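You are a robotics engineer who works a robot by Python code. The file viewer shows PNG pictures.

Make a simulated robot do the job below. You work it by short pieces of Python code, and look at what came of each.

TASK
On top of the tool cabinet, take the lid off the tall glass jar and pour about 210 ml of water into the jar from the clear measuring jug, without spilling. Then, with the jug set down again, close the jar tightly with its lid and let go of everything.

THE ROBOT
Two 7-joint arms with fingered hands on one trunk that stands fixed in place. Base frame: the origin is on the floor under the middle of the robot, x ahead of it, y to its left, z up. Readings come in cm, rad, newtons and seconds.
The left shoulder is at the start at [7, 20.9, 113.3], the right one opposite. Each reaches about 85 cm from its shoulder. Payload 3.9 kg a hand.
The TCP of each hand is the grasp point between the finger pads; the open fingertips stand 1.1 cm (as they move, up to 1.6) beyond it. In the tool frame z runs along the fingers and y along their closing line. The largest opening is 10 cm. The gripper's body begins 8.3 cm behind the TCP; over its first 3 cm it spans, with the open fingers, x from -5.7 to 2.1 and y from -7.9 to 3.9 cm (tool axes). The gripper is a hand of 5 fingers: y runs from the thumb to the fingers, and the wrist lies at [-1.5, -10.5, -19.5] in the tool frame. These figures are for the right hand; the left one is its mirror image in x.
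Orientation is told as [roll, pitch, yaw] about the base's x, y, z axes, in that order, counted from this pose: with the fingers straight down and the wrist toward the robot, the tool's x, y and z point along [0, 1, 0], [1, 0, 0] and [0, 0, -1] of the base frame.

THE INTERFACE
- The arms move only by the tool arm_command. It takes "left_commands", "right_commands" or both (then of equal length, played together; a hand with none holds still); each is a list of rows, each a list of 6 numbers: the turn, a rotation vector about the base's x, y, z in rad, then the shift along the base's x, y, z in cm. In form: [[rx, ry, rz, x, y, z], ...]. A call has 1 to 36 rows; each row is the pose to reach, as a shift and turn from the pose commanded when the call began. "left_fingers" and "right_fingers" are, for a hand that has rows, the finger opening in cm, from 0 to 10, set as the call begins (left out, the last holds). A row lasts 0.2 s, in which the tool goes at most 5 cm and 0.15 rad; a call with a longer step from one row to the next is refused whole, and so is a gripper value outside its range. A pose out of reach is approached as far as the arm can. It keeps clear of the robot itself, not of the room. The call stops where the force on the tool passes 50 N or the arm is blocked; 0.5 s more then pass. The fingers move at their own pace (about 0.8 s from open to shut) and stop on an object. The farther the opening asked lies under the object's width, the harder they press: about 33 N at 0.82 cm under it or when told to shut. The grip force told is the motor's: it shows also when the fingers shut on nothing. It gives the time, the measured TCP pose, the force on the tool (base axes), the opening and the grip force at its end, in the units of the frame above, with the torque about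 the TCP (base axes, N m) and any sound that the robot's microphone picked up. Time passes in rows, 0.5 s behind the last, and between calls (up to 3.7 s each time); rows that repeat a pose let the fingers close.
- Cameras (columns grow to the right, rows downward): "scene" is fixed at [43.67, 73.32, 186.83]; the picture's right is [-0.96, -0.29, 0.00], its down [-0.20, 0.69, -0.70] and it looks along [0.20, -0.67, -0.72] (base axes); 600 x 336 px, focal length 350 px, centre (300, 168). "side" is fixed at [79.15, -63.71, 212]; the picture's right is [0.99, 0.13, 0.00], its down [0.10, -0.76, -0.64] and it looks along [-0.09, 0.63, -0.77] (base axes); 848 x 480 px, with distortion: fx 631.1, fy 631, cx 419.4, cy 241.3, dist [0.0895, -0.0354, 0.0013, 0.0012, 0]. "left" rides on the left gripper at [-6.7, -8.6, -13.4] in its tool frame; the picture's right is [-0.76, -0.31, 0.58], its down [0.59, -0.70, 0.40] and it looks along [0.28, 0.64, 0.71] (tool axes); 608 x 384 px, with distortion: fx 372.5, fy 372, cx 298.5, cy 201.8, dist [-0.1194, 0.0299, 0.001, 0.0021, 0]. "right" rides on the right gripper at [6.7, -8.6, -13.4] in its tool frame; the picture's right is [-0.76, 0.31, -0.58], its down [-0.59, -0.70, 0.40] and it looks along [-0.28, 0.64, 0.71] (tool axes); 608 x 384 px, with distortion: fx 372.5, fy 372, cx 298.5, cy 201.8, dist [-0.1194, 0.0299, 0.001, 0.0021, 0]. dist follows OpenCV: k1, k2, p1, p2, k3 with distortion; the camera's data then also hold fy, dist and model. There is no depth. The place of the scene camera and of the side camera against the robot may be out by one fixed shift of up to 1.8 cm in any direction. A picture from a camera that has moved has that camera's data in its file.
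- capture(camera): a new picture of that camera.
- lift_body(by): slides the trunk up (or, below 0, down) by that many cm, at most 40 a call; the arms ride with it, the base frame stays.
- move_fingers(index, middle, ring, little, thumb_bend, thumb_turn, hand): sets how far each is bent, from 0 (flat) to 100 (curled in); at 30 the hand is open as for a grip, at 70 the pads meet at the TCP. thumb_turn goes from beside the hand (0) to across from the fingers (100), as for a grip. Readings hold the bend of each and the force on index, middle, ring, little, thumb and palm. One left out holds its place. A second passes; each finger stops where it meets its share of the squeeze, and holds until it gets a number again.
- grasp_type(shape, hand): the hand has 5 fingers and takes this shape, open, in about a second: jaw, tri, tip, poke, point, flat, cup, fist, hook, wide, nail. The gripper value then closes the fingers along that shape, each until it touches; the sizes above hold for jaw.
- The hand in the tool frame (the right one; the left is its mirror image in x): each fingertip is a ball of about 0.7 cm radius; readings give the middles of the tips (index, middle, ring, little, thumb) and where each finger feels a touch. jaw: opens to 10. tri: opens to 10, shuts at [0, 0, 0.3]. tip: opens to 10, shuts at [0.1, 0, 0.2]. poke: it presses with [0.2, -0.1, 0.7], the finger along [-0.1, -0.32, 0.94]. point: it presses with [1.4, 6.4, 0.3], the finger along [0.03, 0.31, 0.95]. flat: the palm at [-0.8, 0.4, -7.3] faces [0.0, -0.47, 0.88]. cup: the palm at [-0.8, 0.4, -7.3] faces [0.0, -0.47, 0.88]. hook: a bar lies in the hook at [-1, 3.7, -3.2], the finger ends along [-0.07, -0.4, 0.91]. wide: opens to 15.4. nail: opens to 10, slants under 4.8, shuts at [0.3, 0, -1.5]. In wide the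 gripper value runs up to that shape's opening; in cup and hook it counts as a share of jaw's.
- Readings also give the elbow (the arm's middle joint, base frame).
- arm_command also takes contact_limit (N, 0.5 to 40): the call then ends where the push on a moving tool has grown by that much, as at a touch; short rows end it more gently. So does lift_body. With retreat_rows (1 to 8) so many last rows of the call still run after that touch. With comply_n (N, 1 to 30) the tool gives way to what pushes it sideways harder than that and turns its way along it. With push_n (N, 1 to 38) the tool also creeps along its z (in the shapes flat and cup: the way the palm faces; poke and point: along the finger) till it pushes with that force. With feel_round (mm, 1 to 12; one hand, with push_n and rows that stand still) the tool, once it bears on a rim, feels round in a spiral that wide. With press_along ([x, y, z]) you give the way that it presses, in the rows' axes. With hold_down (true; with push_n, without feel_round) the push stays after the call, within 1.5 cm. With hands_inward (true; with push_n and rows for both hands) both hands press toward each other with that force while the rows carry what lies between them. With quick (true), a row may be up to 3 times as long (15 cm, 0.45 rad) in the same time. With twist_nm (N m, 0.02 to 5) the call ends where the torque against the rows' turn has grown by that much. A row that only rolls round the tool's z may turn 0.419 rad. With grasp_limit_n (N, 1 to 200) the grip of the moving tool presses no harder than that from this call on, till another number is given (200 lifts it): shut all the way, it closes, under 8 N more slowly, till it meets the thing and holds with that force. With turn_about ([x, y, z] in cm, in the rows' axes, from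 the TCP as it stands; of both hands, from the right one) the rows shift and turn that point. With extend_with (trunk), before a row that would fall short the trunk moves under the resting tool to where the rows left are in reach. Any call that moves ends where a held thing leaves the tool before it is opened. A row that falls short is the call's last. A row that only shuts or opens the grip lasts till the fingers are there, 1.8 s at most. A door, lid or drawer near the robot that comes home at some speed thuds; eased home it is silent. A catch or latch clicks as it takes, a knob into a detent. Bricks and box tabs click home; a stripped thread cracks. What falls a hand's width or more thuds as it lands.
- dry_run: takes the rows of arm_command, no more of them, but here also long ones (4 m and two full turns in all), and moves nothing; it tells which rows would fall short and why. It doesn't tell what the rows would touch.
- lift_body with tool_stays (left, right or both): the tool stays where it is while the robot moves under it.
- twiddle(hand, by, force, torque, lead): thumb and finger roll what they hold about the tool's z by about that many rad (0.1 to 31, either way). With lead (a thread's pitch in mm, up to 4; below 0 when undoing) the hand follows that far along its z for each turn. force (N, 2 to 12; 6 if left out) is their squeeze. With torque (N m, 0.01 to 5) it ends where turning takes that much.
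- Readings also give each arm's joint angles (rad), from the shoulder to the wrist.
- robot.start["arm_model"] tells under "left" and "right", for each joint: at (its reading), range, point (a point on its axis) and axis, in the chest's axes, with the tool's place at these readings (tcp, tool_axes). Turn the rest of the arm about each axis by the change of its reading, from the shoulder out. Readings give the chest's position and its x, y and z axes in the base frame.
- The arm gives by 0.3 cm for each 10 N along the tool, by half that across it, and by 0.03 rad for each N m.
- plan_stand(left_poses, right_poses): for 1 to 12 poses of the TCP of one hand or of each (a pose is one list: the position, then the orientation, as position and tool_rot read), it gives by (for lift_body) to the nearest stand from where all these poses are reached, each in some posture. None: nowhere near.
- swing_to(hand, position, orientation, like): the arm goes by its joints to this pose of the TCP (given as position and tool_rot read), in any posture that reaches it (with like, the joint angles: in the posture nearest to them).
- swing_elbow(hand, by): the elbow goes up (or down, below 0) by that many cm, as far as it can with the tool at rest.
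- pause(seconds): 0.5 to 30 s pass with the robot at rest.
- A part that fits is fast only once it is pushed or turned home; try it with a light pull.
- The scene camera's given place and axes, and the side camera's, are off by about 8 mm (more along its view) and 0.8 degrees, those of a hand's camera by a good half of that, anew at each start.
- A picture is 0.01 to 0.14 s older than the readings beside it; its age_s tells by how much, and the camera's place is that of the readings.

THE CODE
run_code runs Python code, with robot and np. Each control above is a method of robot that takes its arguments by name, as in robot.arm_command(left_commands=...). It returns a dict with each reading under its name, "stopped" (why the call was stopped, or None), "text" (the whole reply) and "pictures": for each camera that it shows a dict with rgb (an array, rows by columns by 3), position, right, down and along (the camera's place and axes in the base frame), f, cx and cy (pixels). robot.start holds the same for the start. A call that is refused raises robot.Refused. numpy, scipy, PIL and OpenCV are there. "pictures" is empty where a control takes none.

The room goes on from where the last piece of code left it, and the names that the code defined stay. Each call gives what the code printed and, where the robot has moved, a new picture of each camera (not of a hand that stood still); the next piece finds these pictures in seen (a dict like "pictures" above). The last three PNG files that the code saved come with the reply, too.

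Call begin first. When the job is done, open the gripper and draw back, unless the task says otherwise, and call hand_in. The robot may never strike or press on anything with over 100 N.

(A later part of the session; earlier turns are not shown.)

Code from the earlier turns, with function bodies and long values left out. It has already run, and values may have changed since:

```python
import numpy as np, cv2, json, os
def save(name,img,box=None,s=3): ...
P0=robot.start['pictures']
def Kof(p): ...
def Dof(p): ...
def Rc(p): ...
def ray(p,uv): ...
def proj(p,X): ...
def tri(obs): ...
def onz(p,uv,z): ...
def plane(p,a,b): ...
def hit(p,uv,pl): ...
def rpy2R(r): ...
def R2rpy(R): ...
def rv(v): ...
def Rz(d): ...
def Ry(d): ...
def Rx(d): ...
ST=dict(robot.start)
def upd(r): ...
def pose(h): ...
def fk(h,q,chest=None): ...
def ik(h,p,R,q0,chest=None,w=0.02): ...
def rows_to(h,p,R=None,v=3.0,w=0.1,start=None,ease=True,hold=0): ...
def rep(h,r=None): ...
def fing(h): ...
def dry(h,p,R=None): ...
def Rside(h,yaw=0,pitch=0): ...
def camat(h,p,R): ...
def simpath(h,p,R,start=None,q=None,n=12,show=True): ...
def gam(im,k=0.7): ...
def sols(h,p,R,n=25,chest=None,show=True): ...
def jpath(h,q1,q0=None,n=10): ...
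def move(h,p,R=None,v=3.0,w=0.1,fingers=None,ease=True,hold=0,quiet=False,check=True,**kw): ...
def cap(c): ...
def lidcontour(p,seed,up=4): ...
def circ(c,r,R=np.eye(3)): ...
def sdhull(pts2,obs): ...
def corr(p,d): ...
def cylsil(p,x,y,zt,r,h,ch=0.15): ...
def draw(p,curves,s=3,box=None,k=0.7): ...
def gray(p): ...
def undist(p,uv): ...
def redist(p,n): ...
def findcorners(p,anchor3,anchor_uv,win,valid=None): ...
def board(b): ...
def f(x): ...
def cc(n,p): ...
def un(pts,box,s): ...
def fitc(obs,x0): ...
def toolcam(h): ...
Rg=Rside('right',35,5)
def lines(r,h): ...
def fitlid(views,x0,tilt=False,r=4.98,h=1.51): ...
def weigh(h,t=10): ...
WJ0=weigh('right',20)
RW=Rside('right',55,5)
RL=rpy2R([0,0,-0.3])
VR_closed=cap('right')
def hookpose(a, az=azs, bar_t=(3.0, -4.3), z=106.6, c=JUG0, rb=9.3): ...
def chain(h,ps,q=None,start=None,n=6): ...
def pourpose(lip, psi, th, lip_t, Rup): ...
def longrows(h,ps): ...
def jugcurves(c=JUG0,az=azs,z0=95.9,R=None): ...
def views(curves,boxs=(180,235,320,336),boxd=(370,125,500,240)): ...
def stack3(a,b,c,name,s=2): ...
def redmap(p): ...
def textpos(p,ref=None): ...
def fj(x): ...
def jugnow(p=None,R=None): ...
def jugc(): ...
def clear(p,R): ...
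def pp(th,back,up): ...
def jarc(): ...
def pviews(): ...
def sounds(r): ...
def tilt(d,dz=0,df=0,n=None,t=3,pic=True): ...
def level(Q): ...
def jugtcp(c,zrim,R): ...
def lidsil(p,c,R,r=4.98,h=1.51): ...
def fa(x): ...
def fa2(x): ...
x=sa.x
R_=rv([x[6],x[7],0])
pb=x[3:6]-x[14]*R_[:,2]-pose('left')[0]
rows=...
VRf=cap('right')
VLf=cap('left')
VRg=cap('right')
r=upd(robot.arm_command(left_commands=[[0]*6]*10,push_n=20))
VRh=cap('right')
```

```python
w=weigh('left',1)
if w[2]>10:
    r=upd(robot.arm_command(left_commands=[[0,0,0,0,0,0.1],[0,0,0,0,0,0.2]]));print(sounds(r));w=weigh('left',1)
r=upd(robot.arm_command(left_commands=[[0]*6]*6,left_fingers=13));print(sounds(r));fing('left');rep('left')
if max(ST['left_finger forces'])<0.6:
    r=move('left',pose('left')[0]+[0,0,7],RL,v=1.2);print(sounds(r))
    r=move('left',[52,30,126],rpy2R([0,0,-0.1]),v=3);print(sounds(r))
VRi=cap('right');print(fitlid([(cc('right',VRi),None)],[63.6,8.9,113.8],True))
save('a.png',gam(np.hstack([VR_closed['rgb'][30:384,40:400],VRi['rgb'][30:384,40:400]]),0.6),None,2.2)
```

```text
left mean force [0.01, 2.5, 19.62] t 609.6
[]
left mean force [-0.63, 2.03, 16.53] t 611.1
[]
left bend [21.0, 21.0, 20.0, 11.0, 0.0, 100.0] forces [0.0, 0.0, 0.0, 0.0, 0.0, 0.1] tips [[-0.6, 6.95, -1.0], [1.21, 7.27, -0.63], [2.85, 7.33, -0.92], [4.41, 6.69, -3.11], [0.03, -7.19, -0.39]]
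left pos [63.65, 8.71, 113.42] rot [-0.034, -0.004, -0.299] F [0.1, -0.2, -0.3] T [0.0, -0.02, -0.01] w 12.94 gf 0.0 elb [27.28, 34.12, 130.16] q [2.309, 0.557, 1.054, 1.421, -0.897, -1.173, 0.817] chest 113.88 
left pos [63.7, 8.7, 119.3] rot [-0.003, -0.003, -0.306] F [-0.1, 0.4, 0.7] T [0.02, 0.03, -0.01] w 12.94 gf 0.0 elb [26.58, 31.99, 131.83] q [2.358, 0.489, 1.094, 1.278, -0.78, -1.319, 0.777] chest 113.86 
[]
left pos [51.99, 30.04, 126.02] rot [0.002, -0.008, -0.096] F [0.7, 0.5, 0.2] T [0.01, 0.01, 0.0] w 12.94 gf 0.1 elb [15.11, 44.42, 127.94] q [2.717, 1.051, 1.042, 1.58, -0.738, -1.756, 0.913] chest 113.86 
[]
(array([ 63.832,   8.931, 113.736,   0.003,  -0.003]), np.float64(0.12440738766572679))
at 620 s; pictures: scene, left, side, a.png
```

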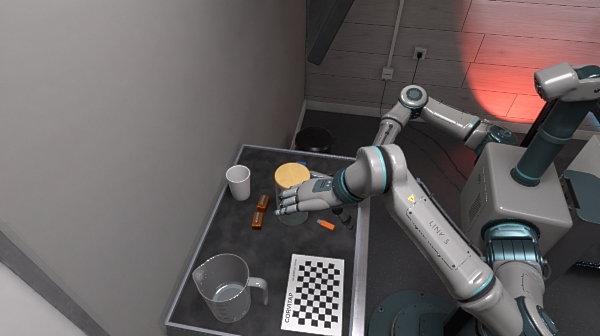

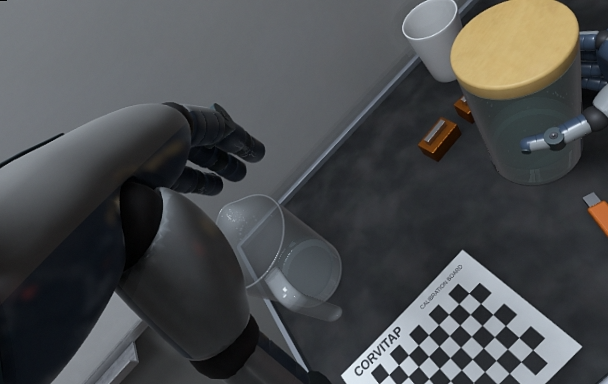

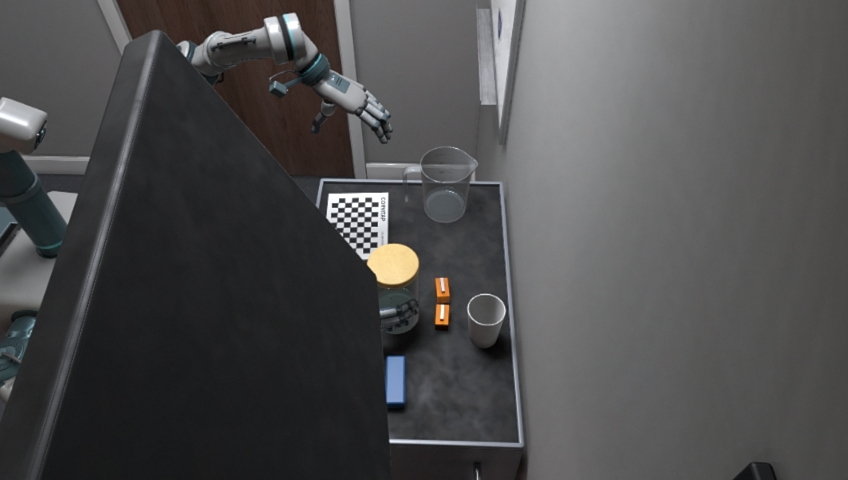

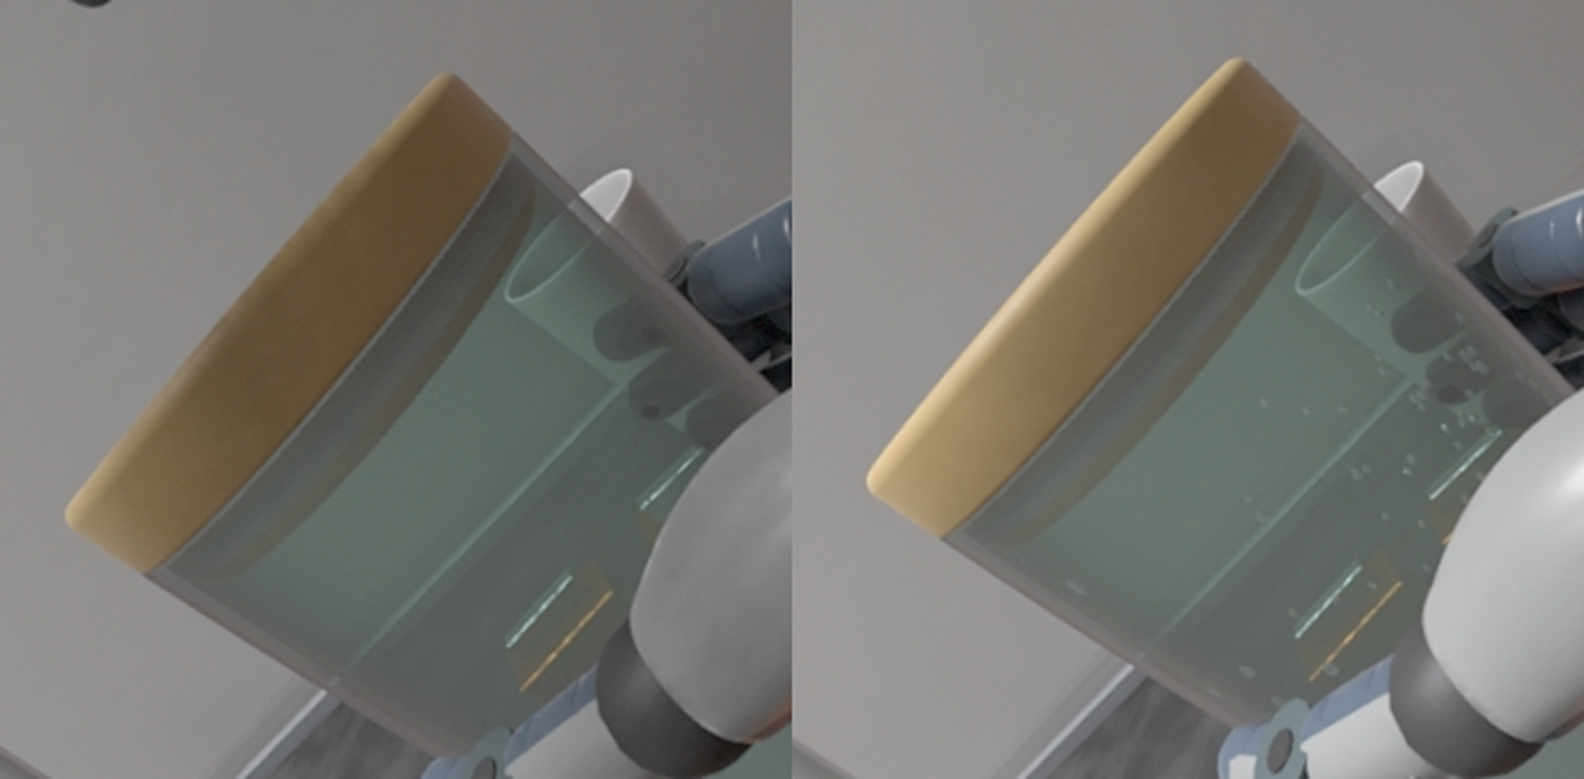

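```python
r=upd(robot.arm_command(right_commands=[[0,0,0,0,0,z] for z in [.2,.4,.6,.9,1.2,1.2,1.2,1.2]]));fing('right');print(sounds(r))
w=weigh('right',25);print('water in jar',(WJ0[2]-w[2])/9.81*1000)
lj2,e=fitlid([(cc('right',cap('right')),None)],[63.8,8.9,115],True);print(lj2,e);rep('right')
v=cap('left');save('a.png',gam(v['rgb'],0.6),(380,60,608,384),3.5)
```

```text
right bend [34.0, 33.0, 32.0, 30.0, 30.0, 99.0] forces [12.9, 12.4, 5.1, 0.0, 30.3, 0.0] tips [[0.53, 5.34, 0.0], [-1.19, 5.36, 0.4], [-2.8, 5.6, -0.04], [-4.3, 5.52, -2.14], [-0.08, -5.38, 0.35]]
[]
right mean force [-0.03, -0.01, -6.29] t 647.9
water in jar 203.8735983690112
[ 63.81    8.917 114.951  -0.01   -0.022] 0.8051113466437982
right pos [63.61, 8.89, 106.84] rot [1.48, 0.0, -0.612] F [-0.8, 0.0, -6.9] T [0.0, 0.04, -0.02] w 10.2 gf 30.0 elb [33.69, -31.2, 118.04] q [1.773, 0.468, 1.176, 1.864, -0.363, 1.222, -0.04] chest 113.84
at 648 s; pictures: scene, right, side, a.png
```

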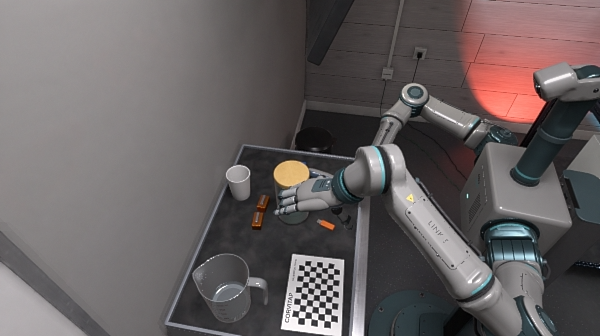

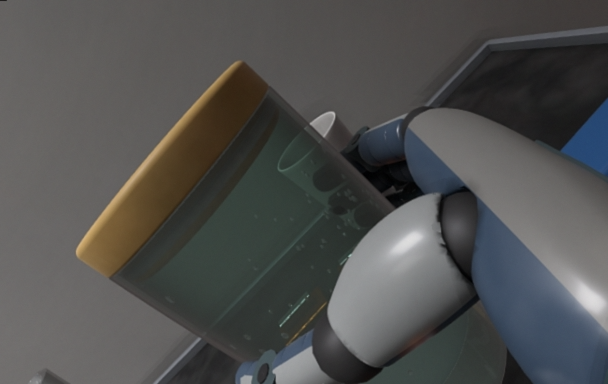

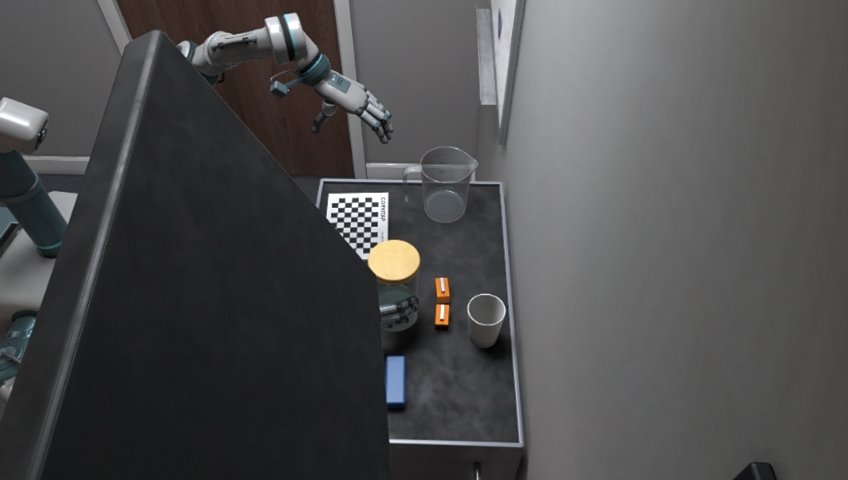

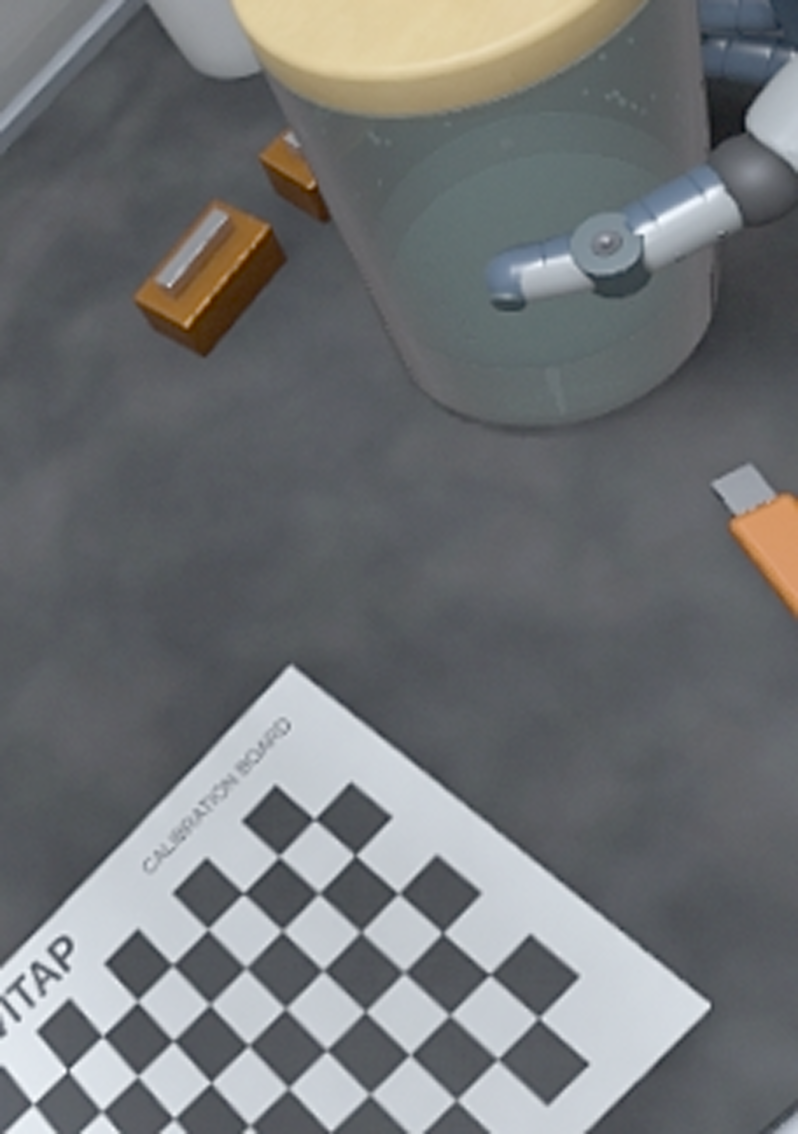

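```python
for p_,R__ in [([63.5,8.7,110.7],RW),([70.5,-4.5,110.7],Rside('right',42,5)),([80.8,-7.3,110.7],Rg),([80.8,-7.3,107.0],Rg)]:
    r=move('right',p_,R__,v=1.3,w=0.05);print(sounds(r),ST['right_finger forces'])
    if r['stopped']: break
else:
    print(fitlid([(cc('right',cap('right')),None)],[81,-7.3,115],True))
    r=upd(robot.arm_command(right_commands=[[0,0,0,0,0,-0.12*i] for i in range(1,17)],contact_limit=5));rep('right',r);print(sounds(r))
    weigh('right',1.5)
```

```text
right pos [63.46, 8.66, 110.78] rot [1.48, 0.0, -0.612] F [0.8, -0.4, -7.1] T [-0.01, 0.0, 0.01] w 10.2 gf 30.1 elb [32.67, -32.01, 120.14] q [1.854, 0.494, 1.206, 1.895, -0.255, 1.201, -0.089] chest 113.84 
[] [9.7, 12.4, 8.6, 0.0, 30.5, 0.0]
right pos [70.51, -4.51, 110.79] rot [1.488, -0.004, -0.833] F [0.5, -0.4, -7.0] T [0.0, -0.01, -0.02] w 10.25 gf 30.1 elb [30.6, -37.17, 119.51] q [1.861, 0.679, 1.154, 1.812, -0.255, 1.148, -0.079] chest 113.79 
[] [10.0, 12.6, 8.4, 0.0, 30.8, 0.0]
right pos [80.71, -7.19, 110.54] rot [1.481, 0.003, -0.959] F [0.8, -0.7, -6.3] T [0.0, -0.01, 0.02] w 10.25 gf 30.0 elb [33.44, -31.58, 117.93] q [1.773, 0.471, 1.194, 1.335, -0.122, 0.983, -0.072] chest 113.59 
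[] [10.0, 12.7, 8.3, 0.1, 30.7, 0.0]
right pos [80.74, -7.26, 107.03] rot [1.489, 0.001, -0.959] F [0.5, 0.0, -6.6] T [0.04, 0.01, -0.01] w 10.26 gf 30.7 elb [34.05, -31.22, 116.31] q [1.712, 0.456, 1.173, 1.312, -0.216, 0.991, 0.012] chest 113.59 
[] [10.0, 12.8, 8.2, 0.0, 30.5, 0.0]
(array([ 81.047,  -7.449, 114.85 ,   0.011,  -0.015]), np.float64(0.1959568840838415))
right pos [80.9, -7.32, 105.88] rot [1.483, -0.004, -0.959] F [0.7, 1.2, -2.7] T [-0.09, -0.02, 0.06] w 10.22 gf 29.6 elb [34.13, -31.04, 115.44] q [1.693, 0.449, 1.164, 1.297, -0.244, 0.99, 0.037] chest 113.49 STOP stopped in row 14 (right hand): the force on the tool changed by as much as was asked; the commanded pose now lies on the row's line, as far along as the tool got
[]
right mean force [0.79, 0.31, -2.72] t 662.6
at 663 s; pictures: scene, right, side
```

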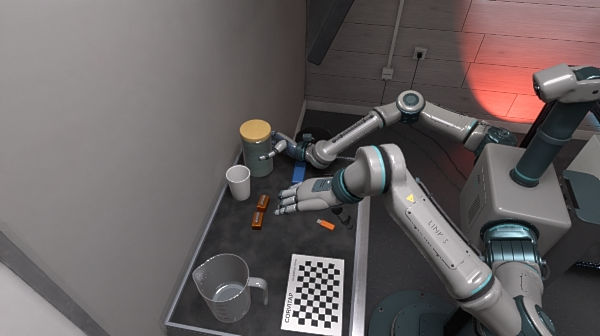

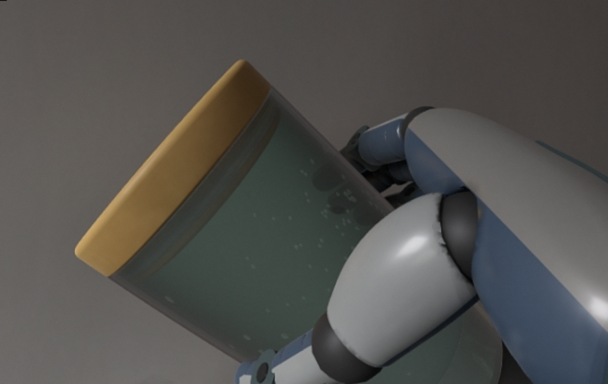

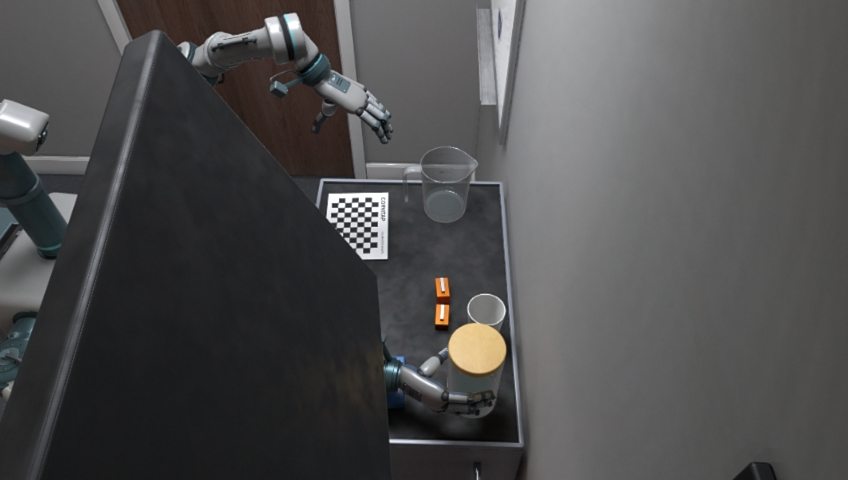

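```python
r=upd(robot.arm_command(right_commands=[[0,0,0,0,0,-0.05],[0,0,0,0,0,-0.1]]))
r=upd(robot.arm_command(right_commands=[[0]*6]*5,right_fingers=11.5));print(sounds(r))
r=upd(robot.arm_command(right_commands=[[0]*6]*5,right_fingers=15.4));print(sounds(r));fing('right')
r=move('right',pose('right')[0]-9*Rg[:,2]+[0,0,0.5],Rg,v=1.2,contact_limit=3);print(sounds(r))
VE1=cap('right');print(fitlid([(cc('right',VE1),None)],[81,-7.3,113.8],True))
move('right',[66,-14.5,112],Rside('right',30,10),v=2)
move('right',[56,-13,116],Rside('right',30,20),v=2.5)
move('left',[48,32,133],rpy2R([0,0,0.0]),v=2.5)
r=upd(robot.pause(seconds=3));print(sounds(r))
VE=cap('right');SE=cap('side');CE=cap('scene');LE=cap('left')
print(fitlid([(cc('right',VE),None),(cc('side',SE),None),(cc('scene',CE),None)],[81,-7.3,113.8],True))
save('a.png',gam(np.hstack([P0['side']['rgb'][120:470,310:540],SE['rgb'][120:470,310:540]])),None,3)
save('b.png',gam(VE['rgb']),(60,160,320,384),4)
save('c.png',gam(LE['rgb'],0.6),None,2)
```

```text
[]
[]
right bend [10.0, 13.0, 10.0, 0.0, 0.0, 100.0] forces [0.0, 0.1, 0.0, 0.0, 0.1, 0.0] tips [[0.55, 8.24, -1.98], [-1.07, 8.38, -1.54], [-2.83, 8.37, -1.98], [-4.76, 7.62, -4.26], [0.05, -8.54, -1.44]]
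right pos [73.59, -12.51, 107.02] rot [1.487, 0.001, -0.96] F [-0.4, 0.8, -0.3] T [-0.02, 0.03, 0.03] w 15.34 gf 0.1 elb [29.59, -38.49, 117.67] q [1.815, 0.747, 1.091, 1.723, -0.323, 1.126, 0.003] chest 113.49 
[]
(array([ 81.29 ,  -7.226, 113.86 ,  -0.   ,  -0.002]), np.float64(0.0898088367806622))
right pos [66.19, -14.51, 111.93] rot [1.393, -0.003, -1.051] F [-0.6, -0.5, -0.5] T [-0.04, 0.02, 0.03] w 15.34 gf 0.0 elb [24.99, -42.29, 120.73] q [2.051, 0.918, 1.059, 2.066, -0.138, 1.377, -0.304] chest 113.47 
right pos [55.69, -12.95, 115.98] rot [1.221, 0.001, -1.05] F [0.4, 0.7, -0.6] T [0.0, 0.0, 0.0] w 15.34 gf 0.0 elb [20.77, -44.35, 124.19] q [2.313, 1.021, 1.11, 2.375, 0.162, 1.635, -0.634] chest 113.66 
left pos [48.02, 31.89, 133.05] rot [-0.002, -0.003, -0.001] F [-0.4, -0.2, 0.0] T [-0.01, -0.04, -0.01] w 12.94 gf 0.2 elb [15.39, 43.78, 129.48] q [2.728, 1.004, 1.223, 1.429, -0.602, -2.096, 1.11] chest 113.52 
[]
(array([ 81.336,  -7.31 , 113.85 ,  -0.007,  -0.003]), np.float64(0.24150854821065337))
at 680 s; pictures: scene, right, left, side, a.png, b.png, c.png
```

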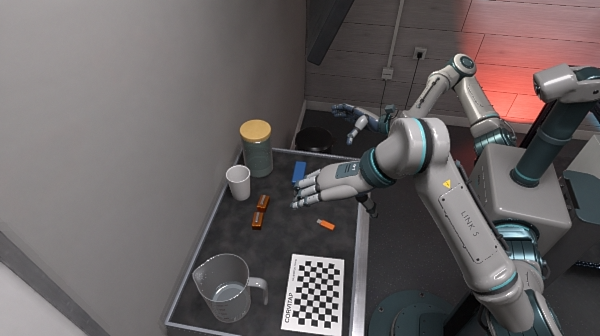

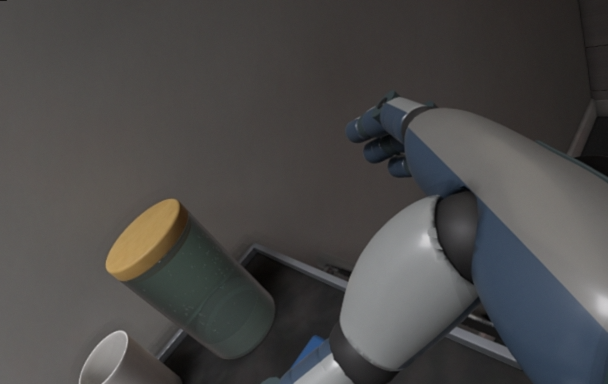

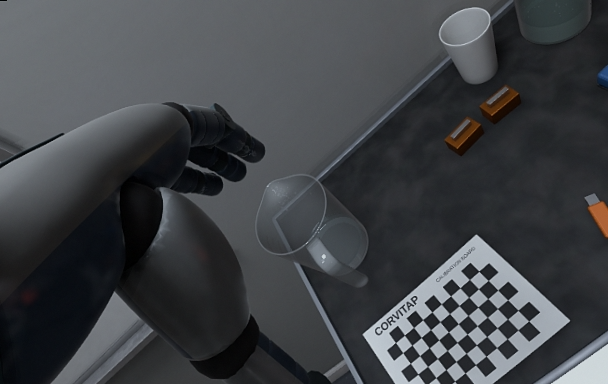

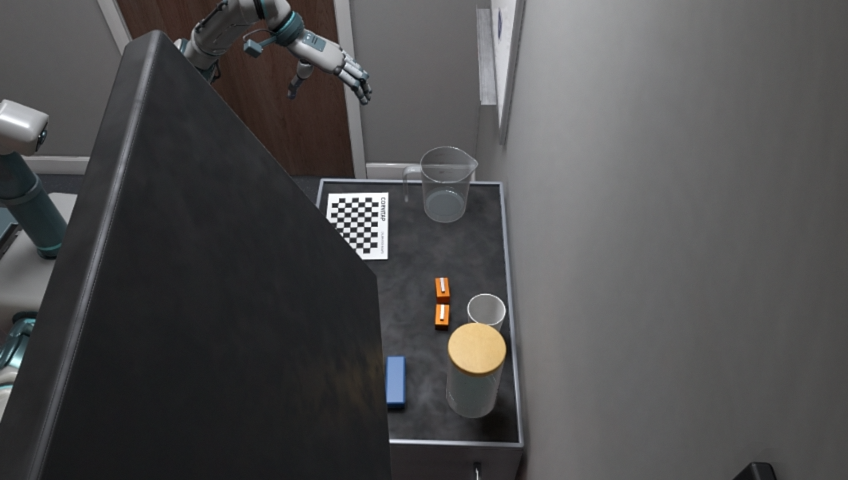

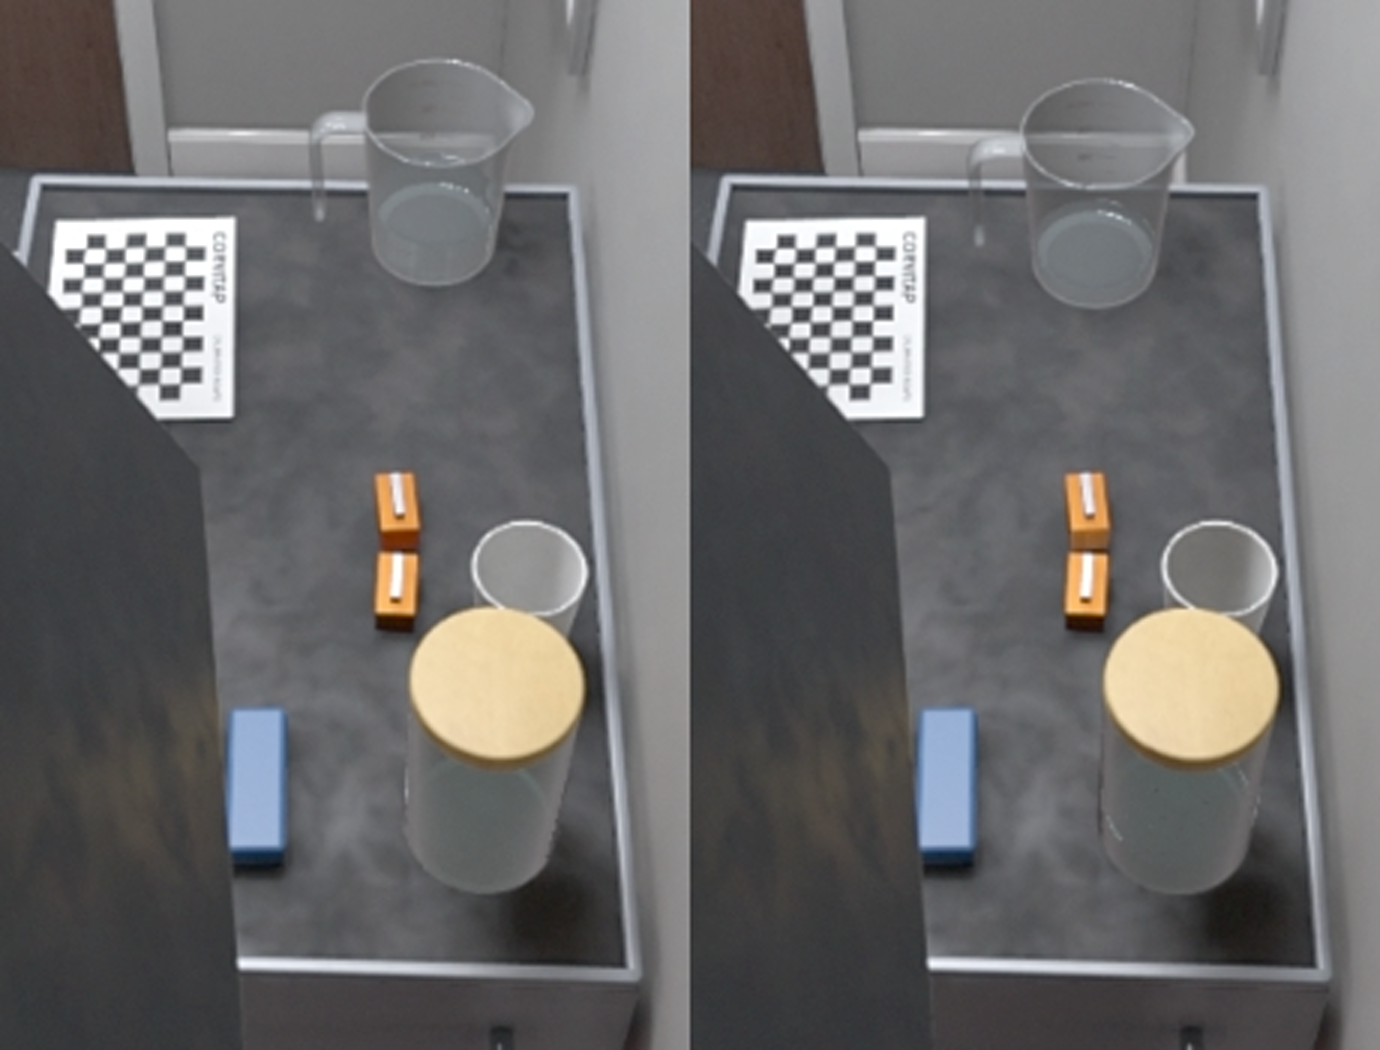

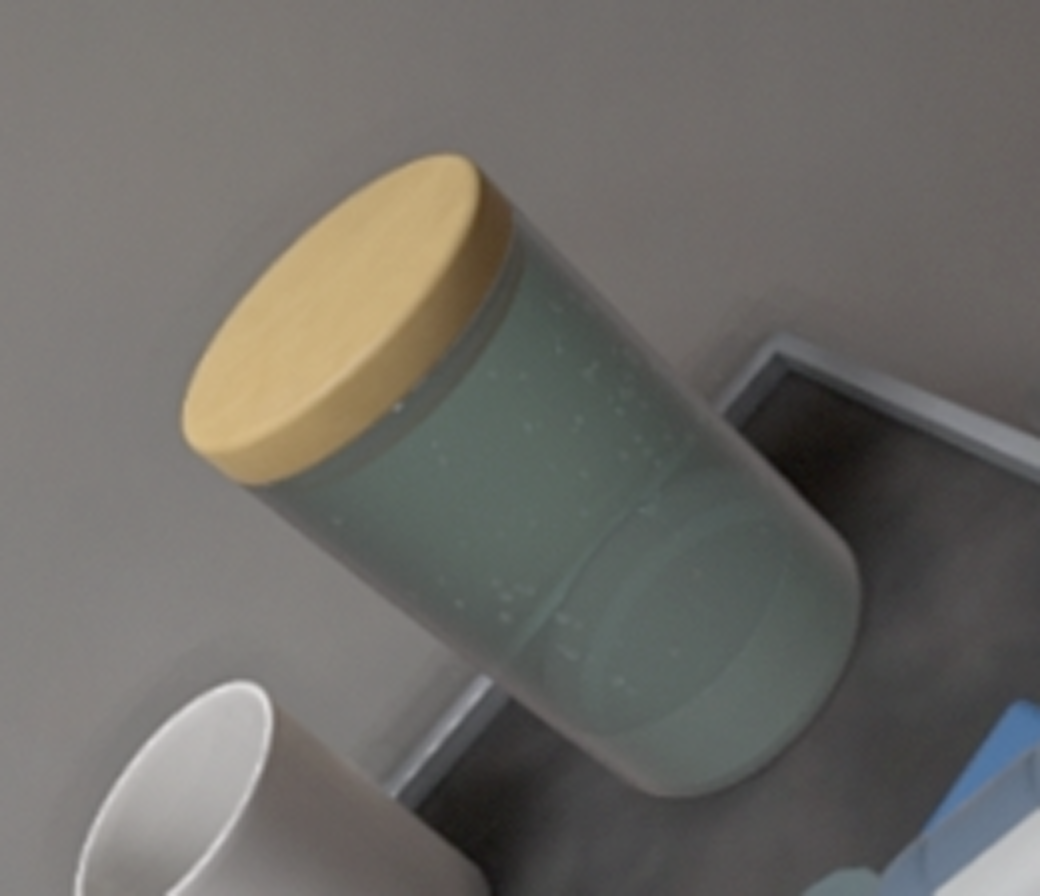

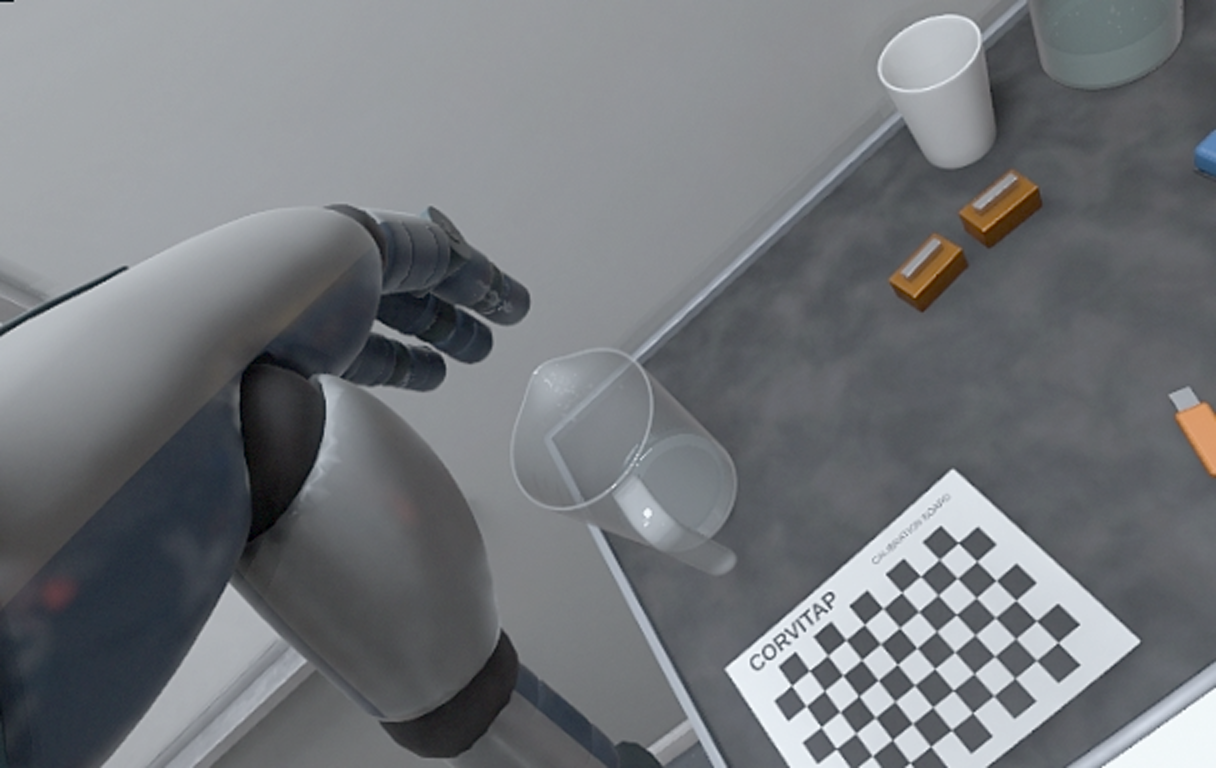

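Request:
hand_in()

```text
Handed in.
```

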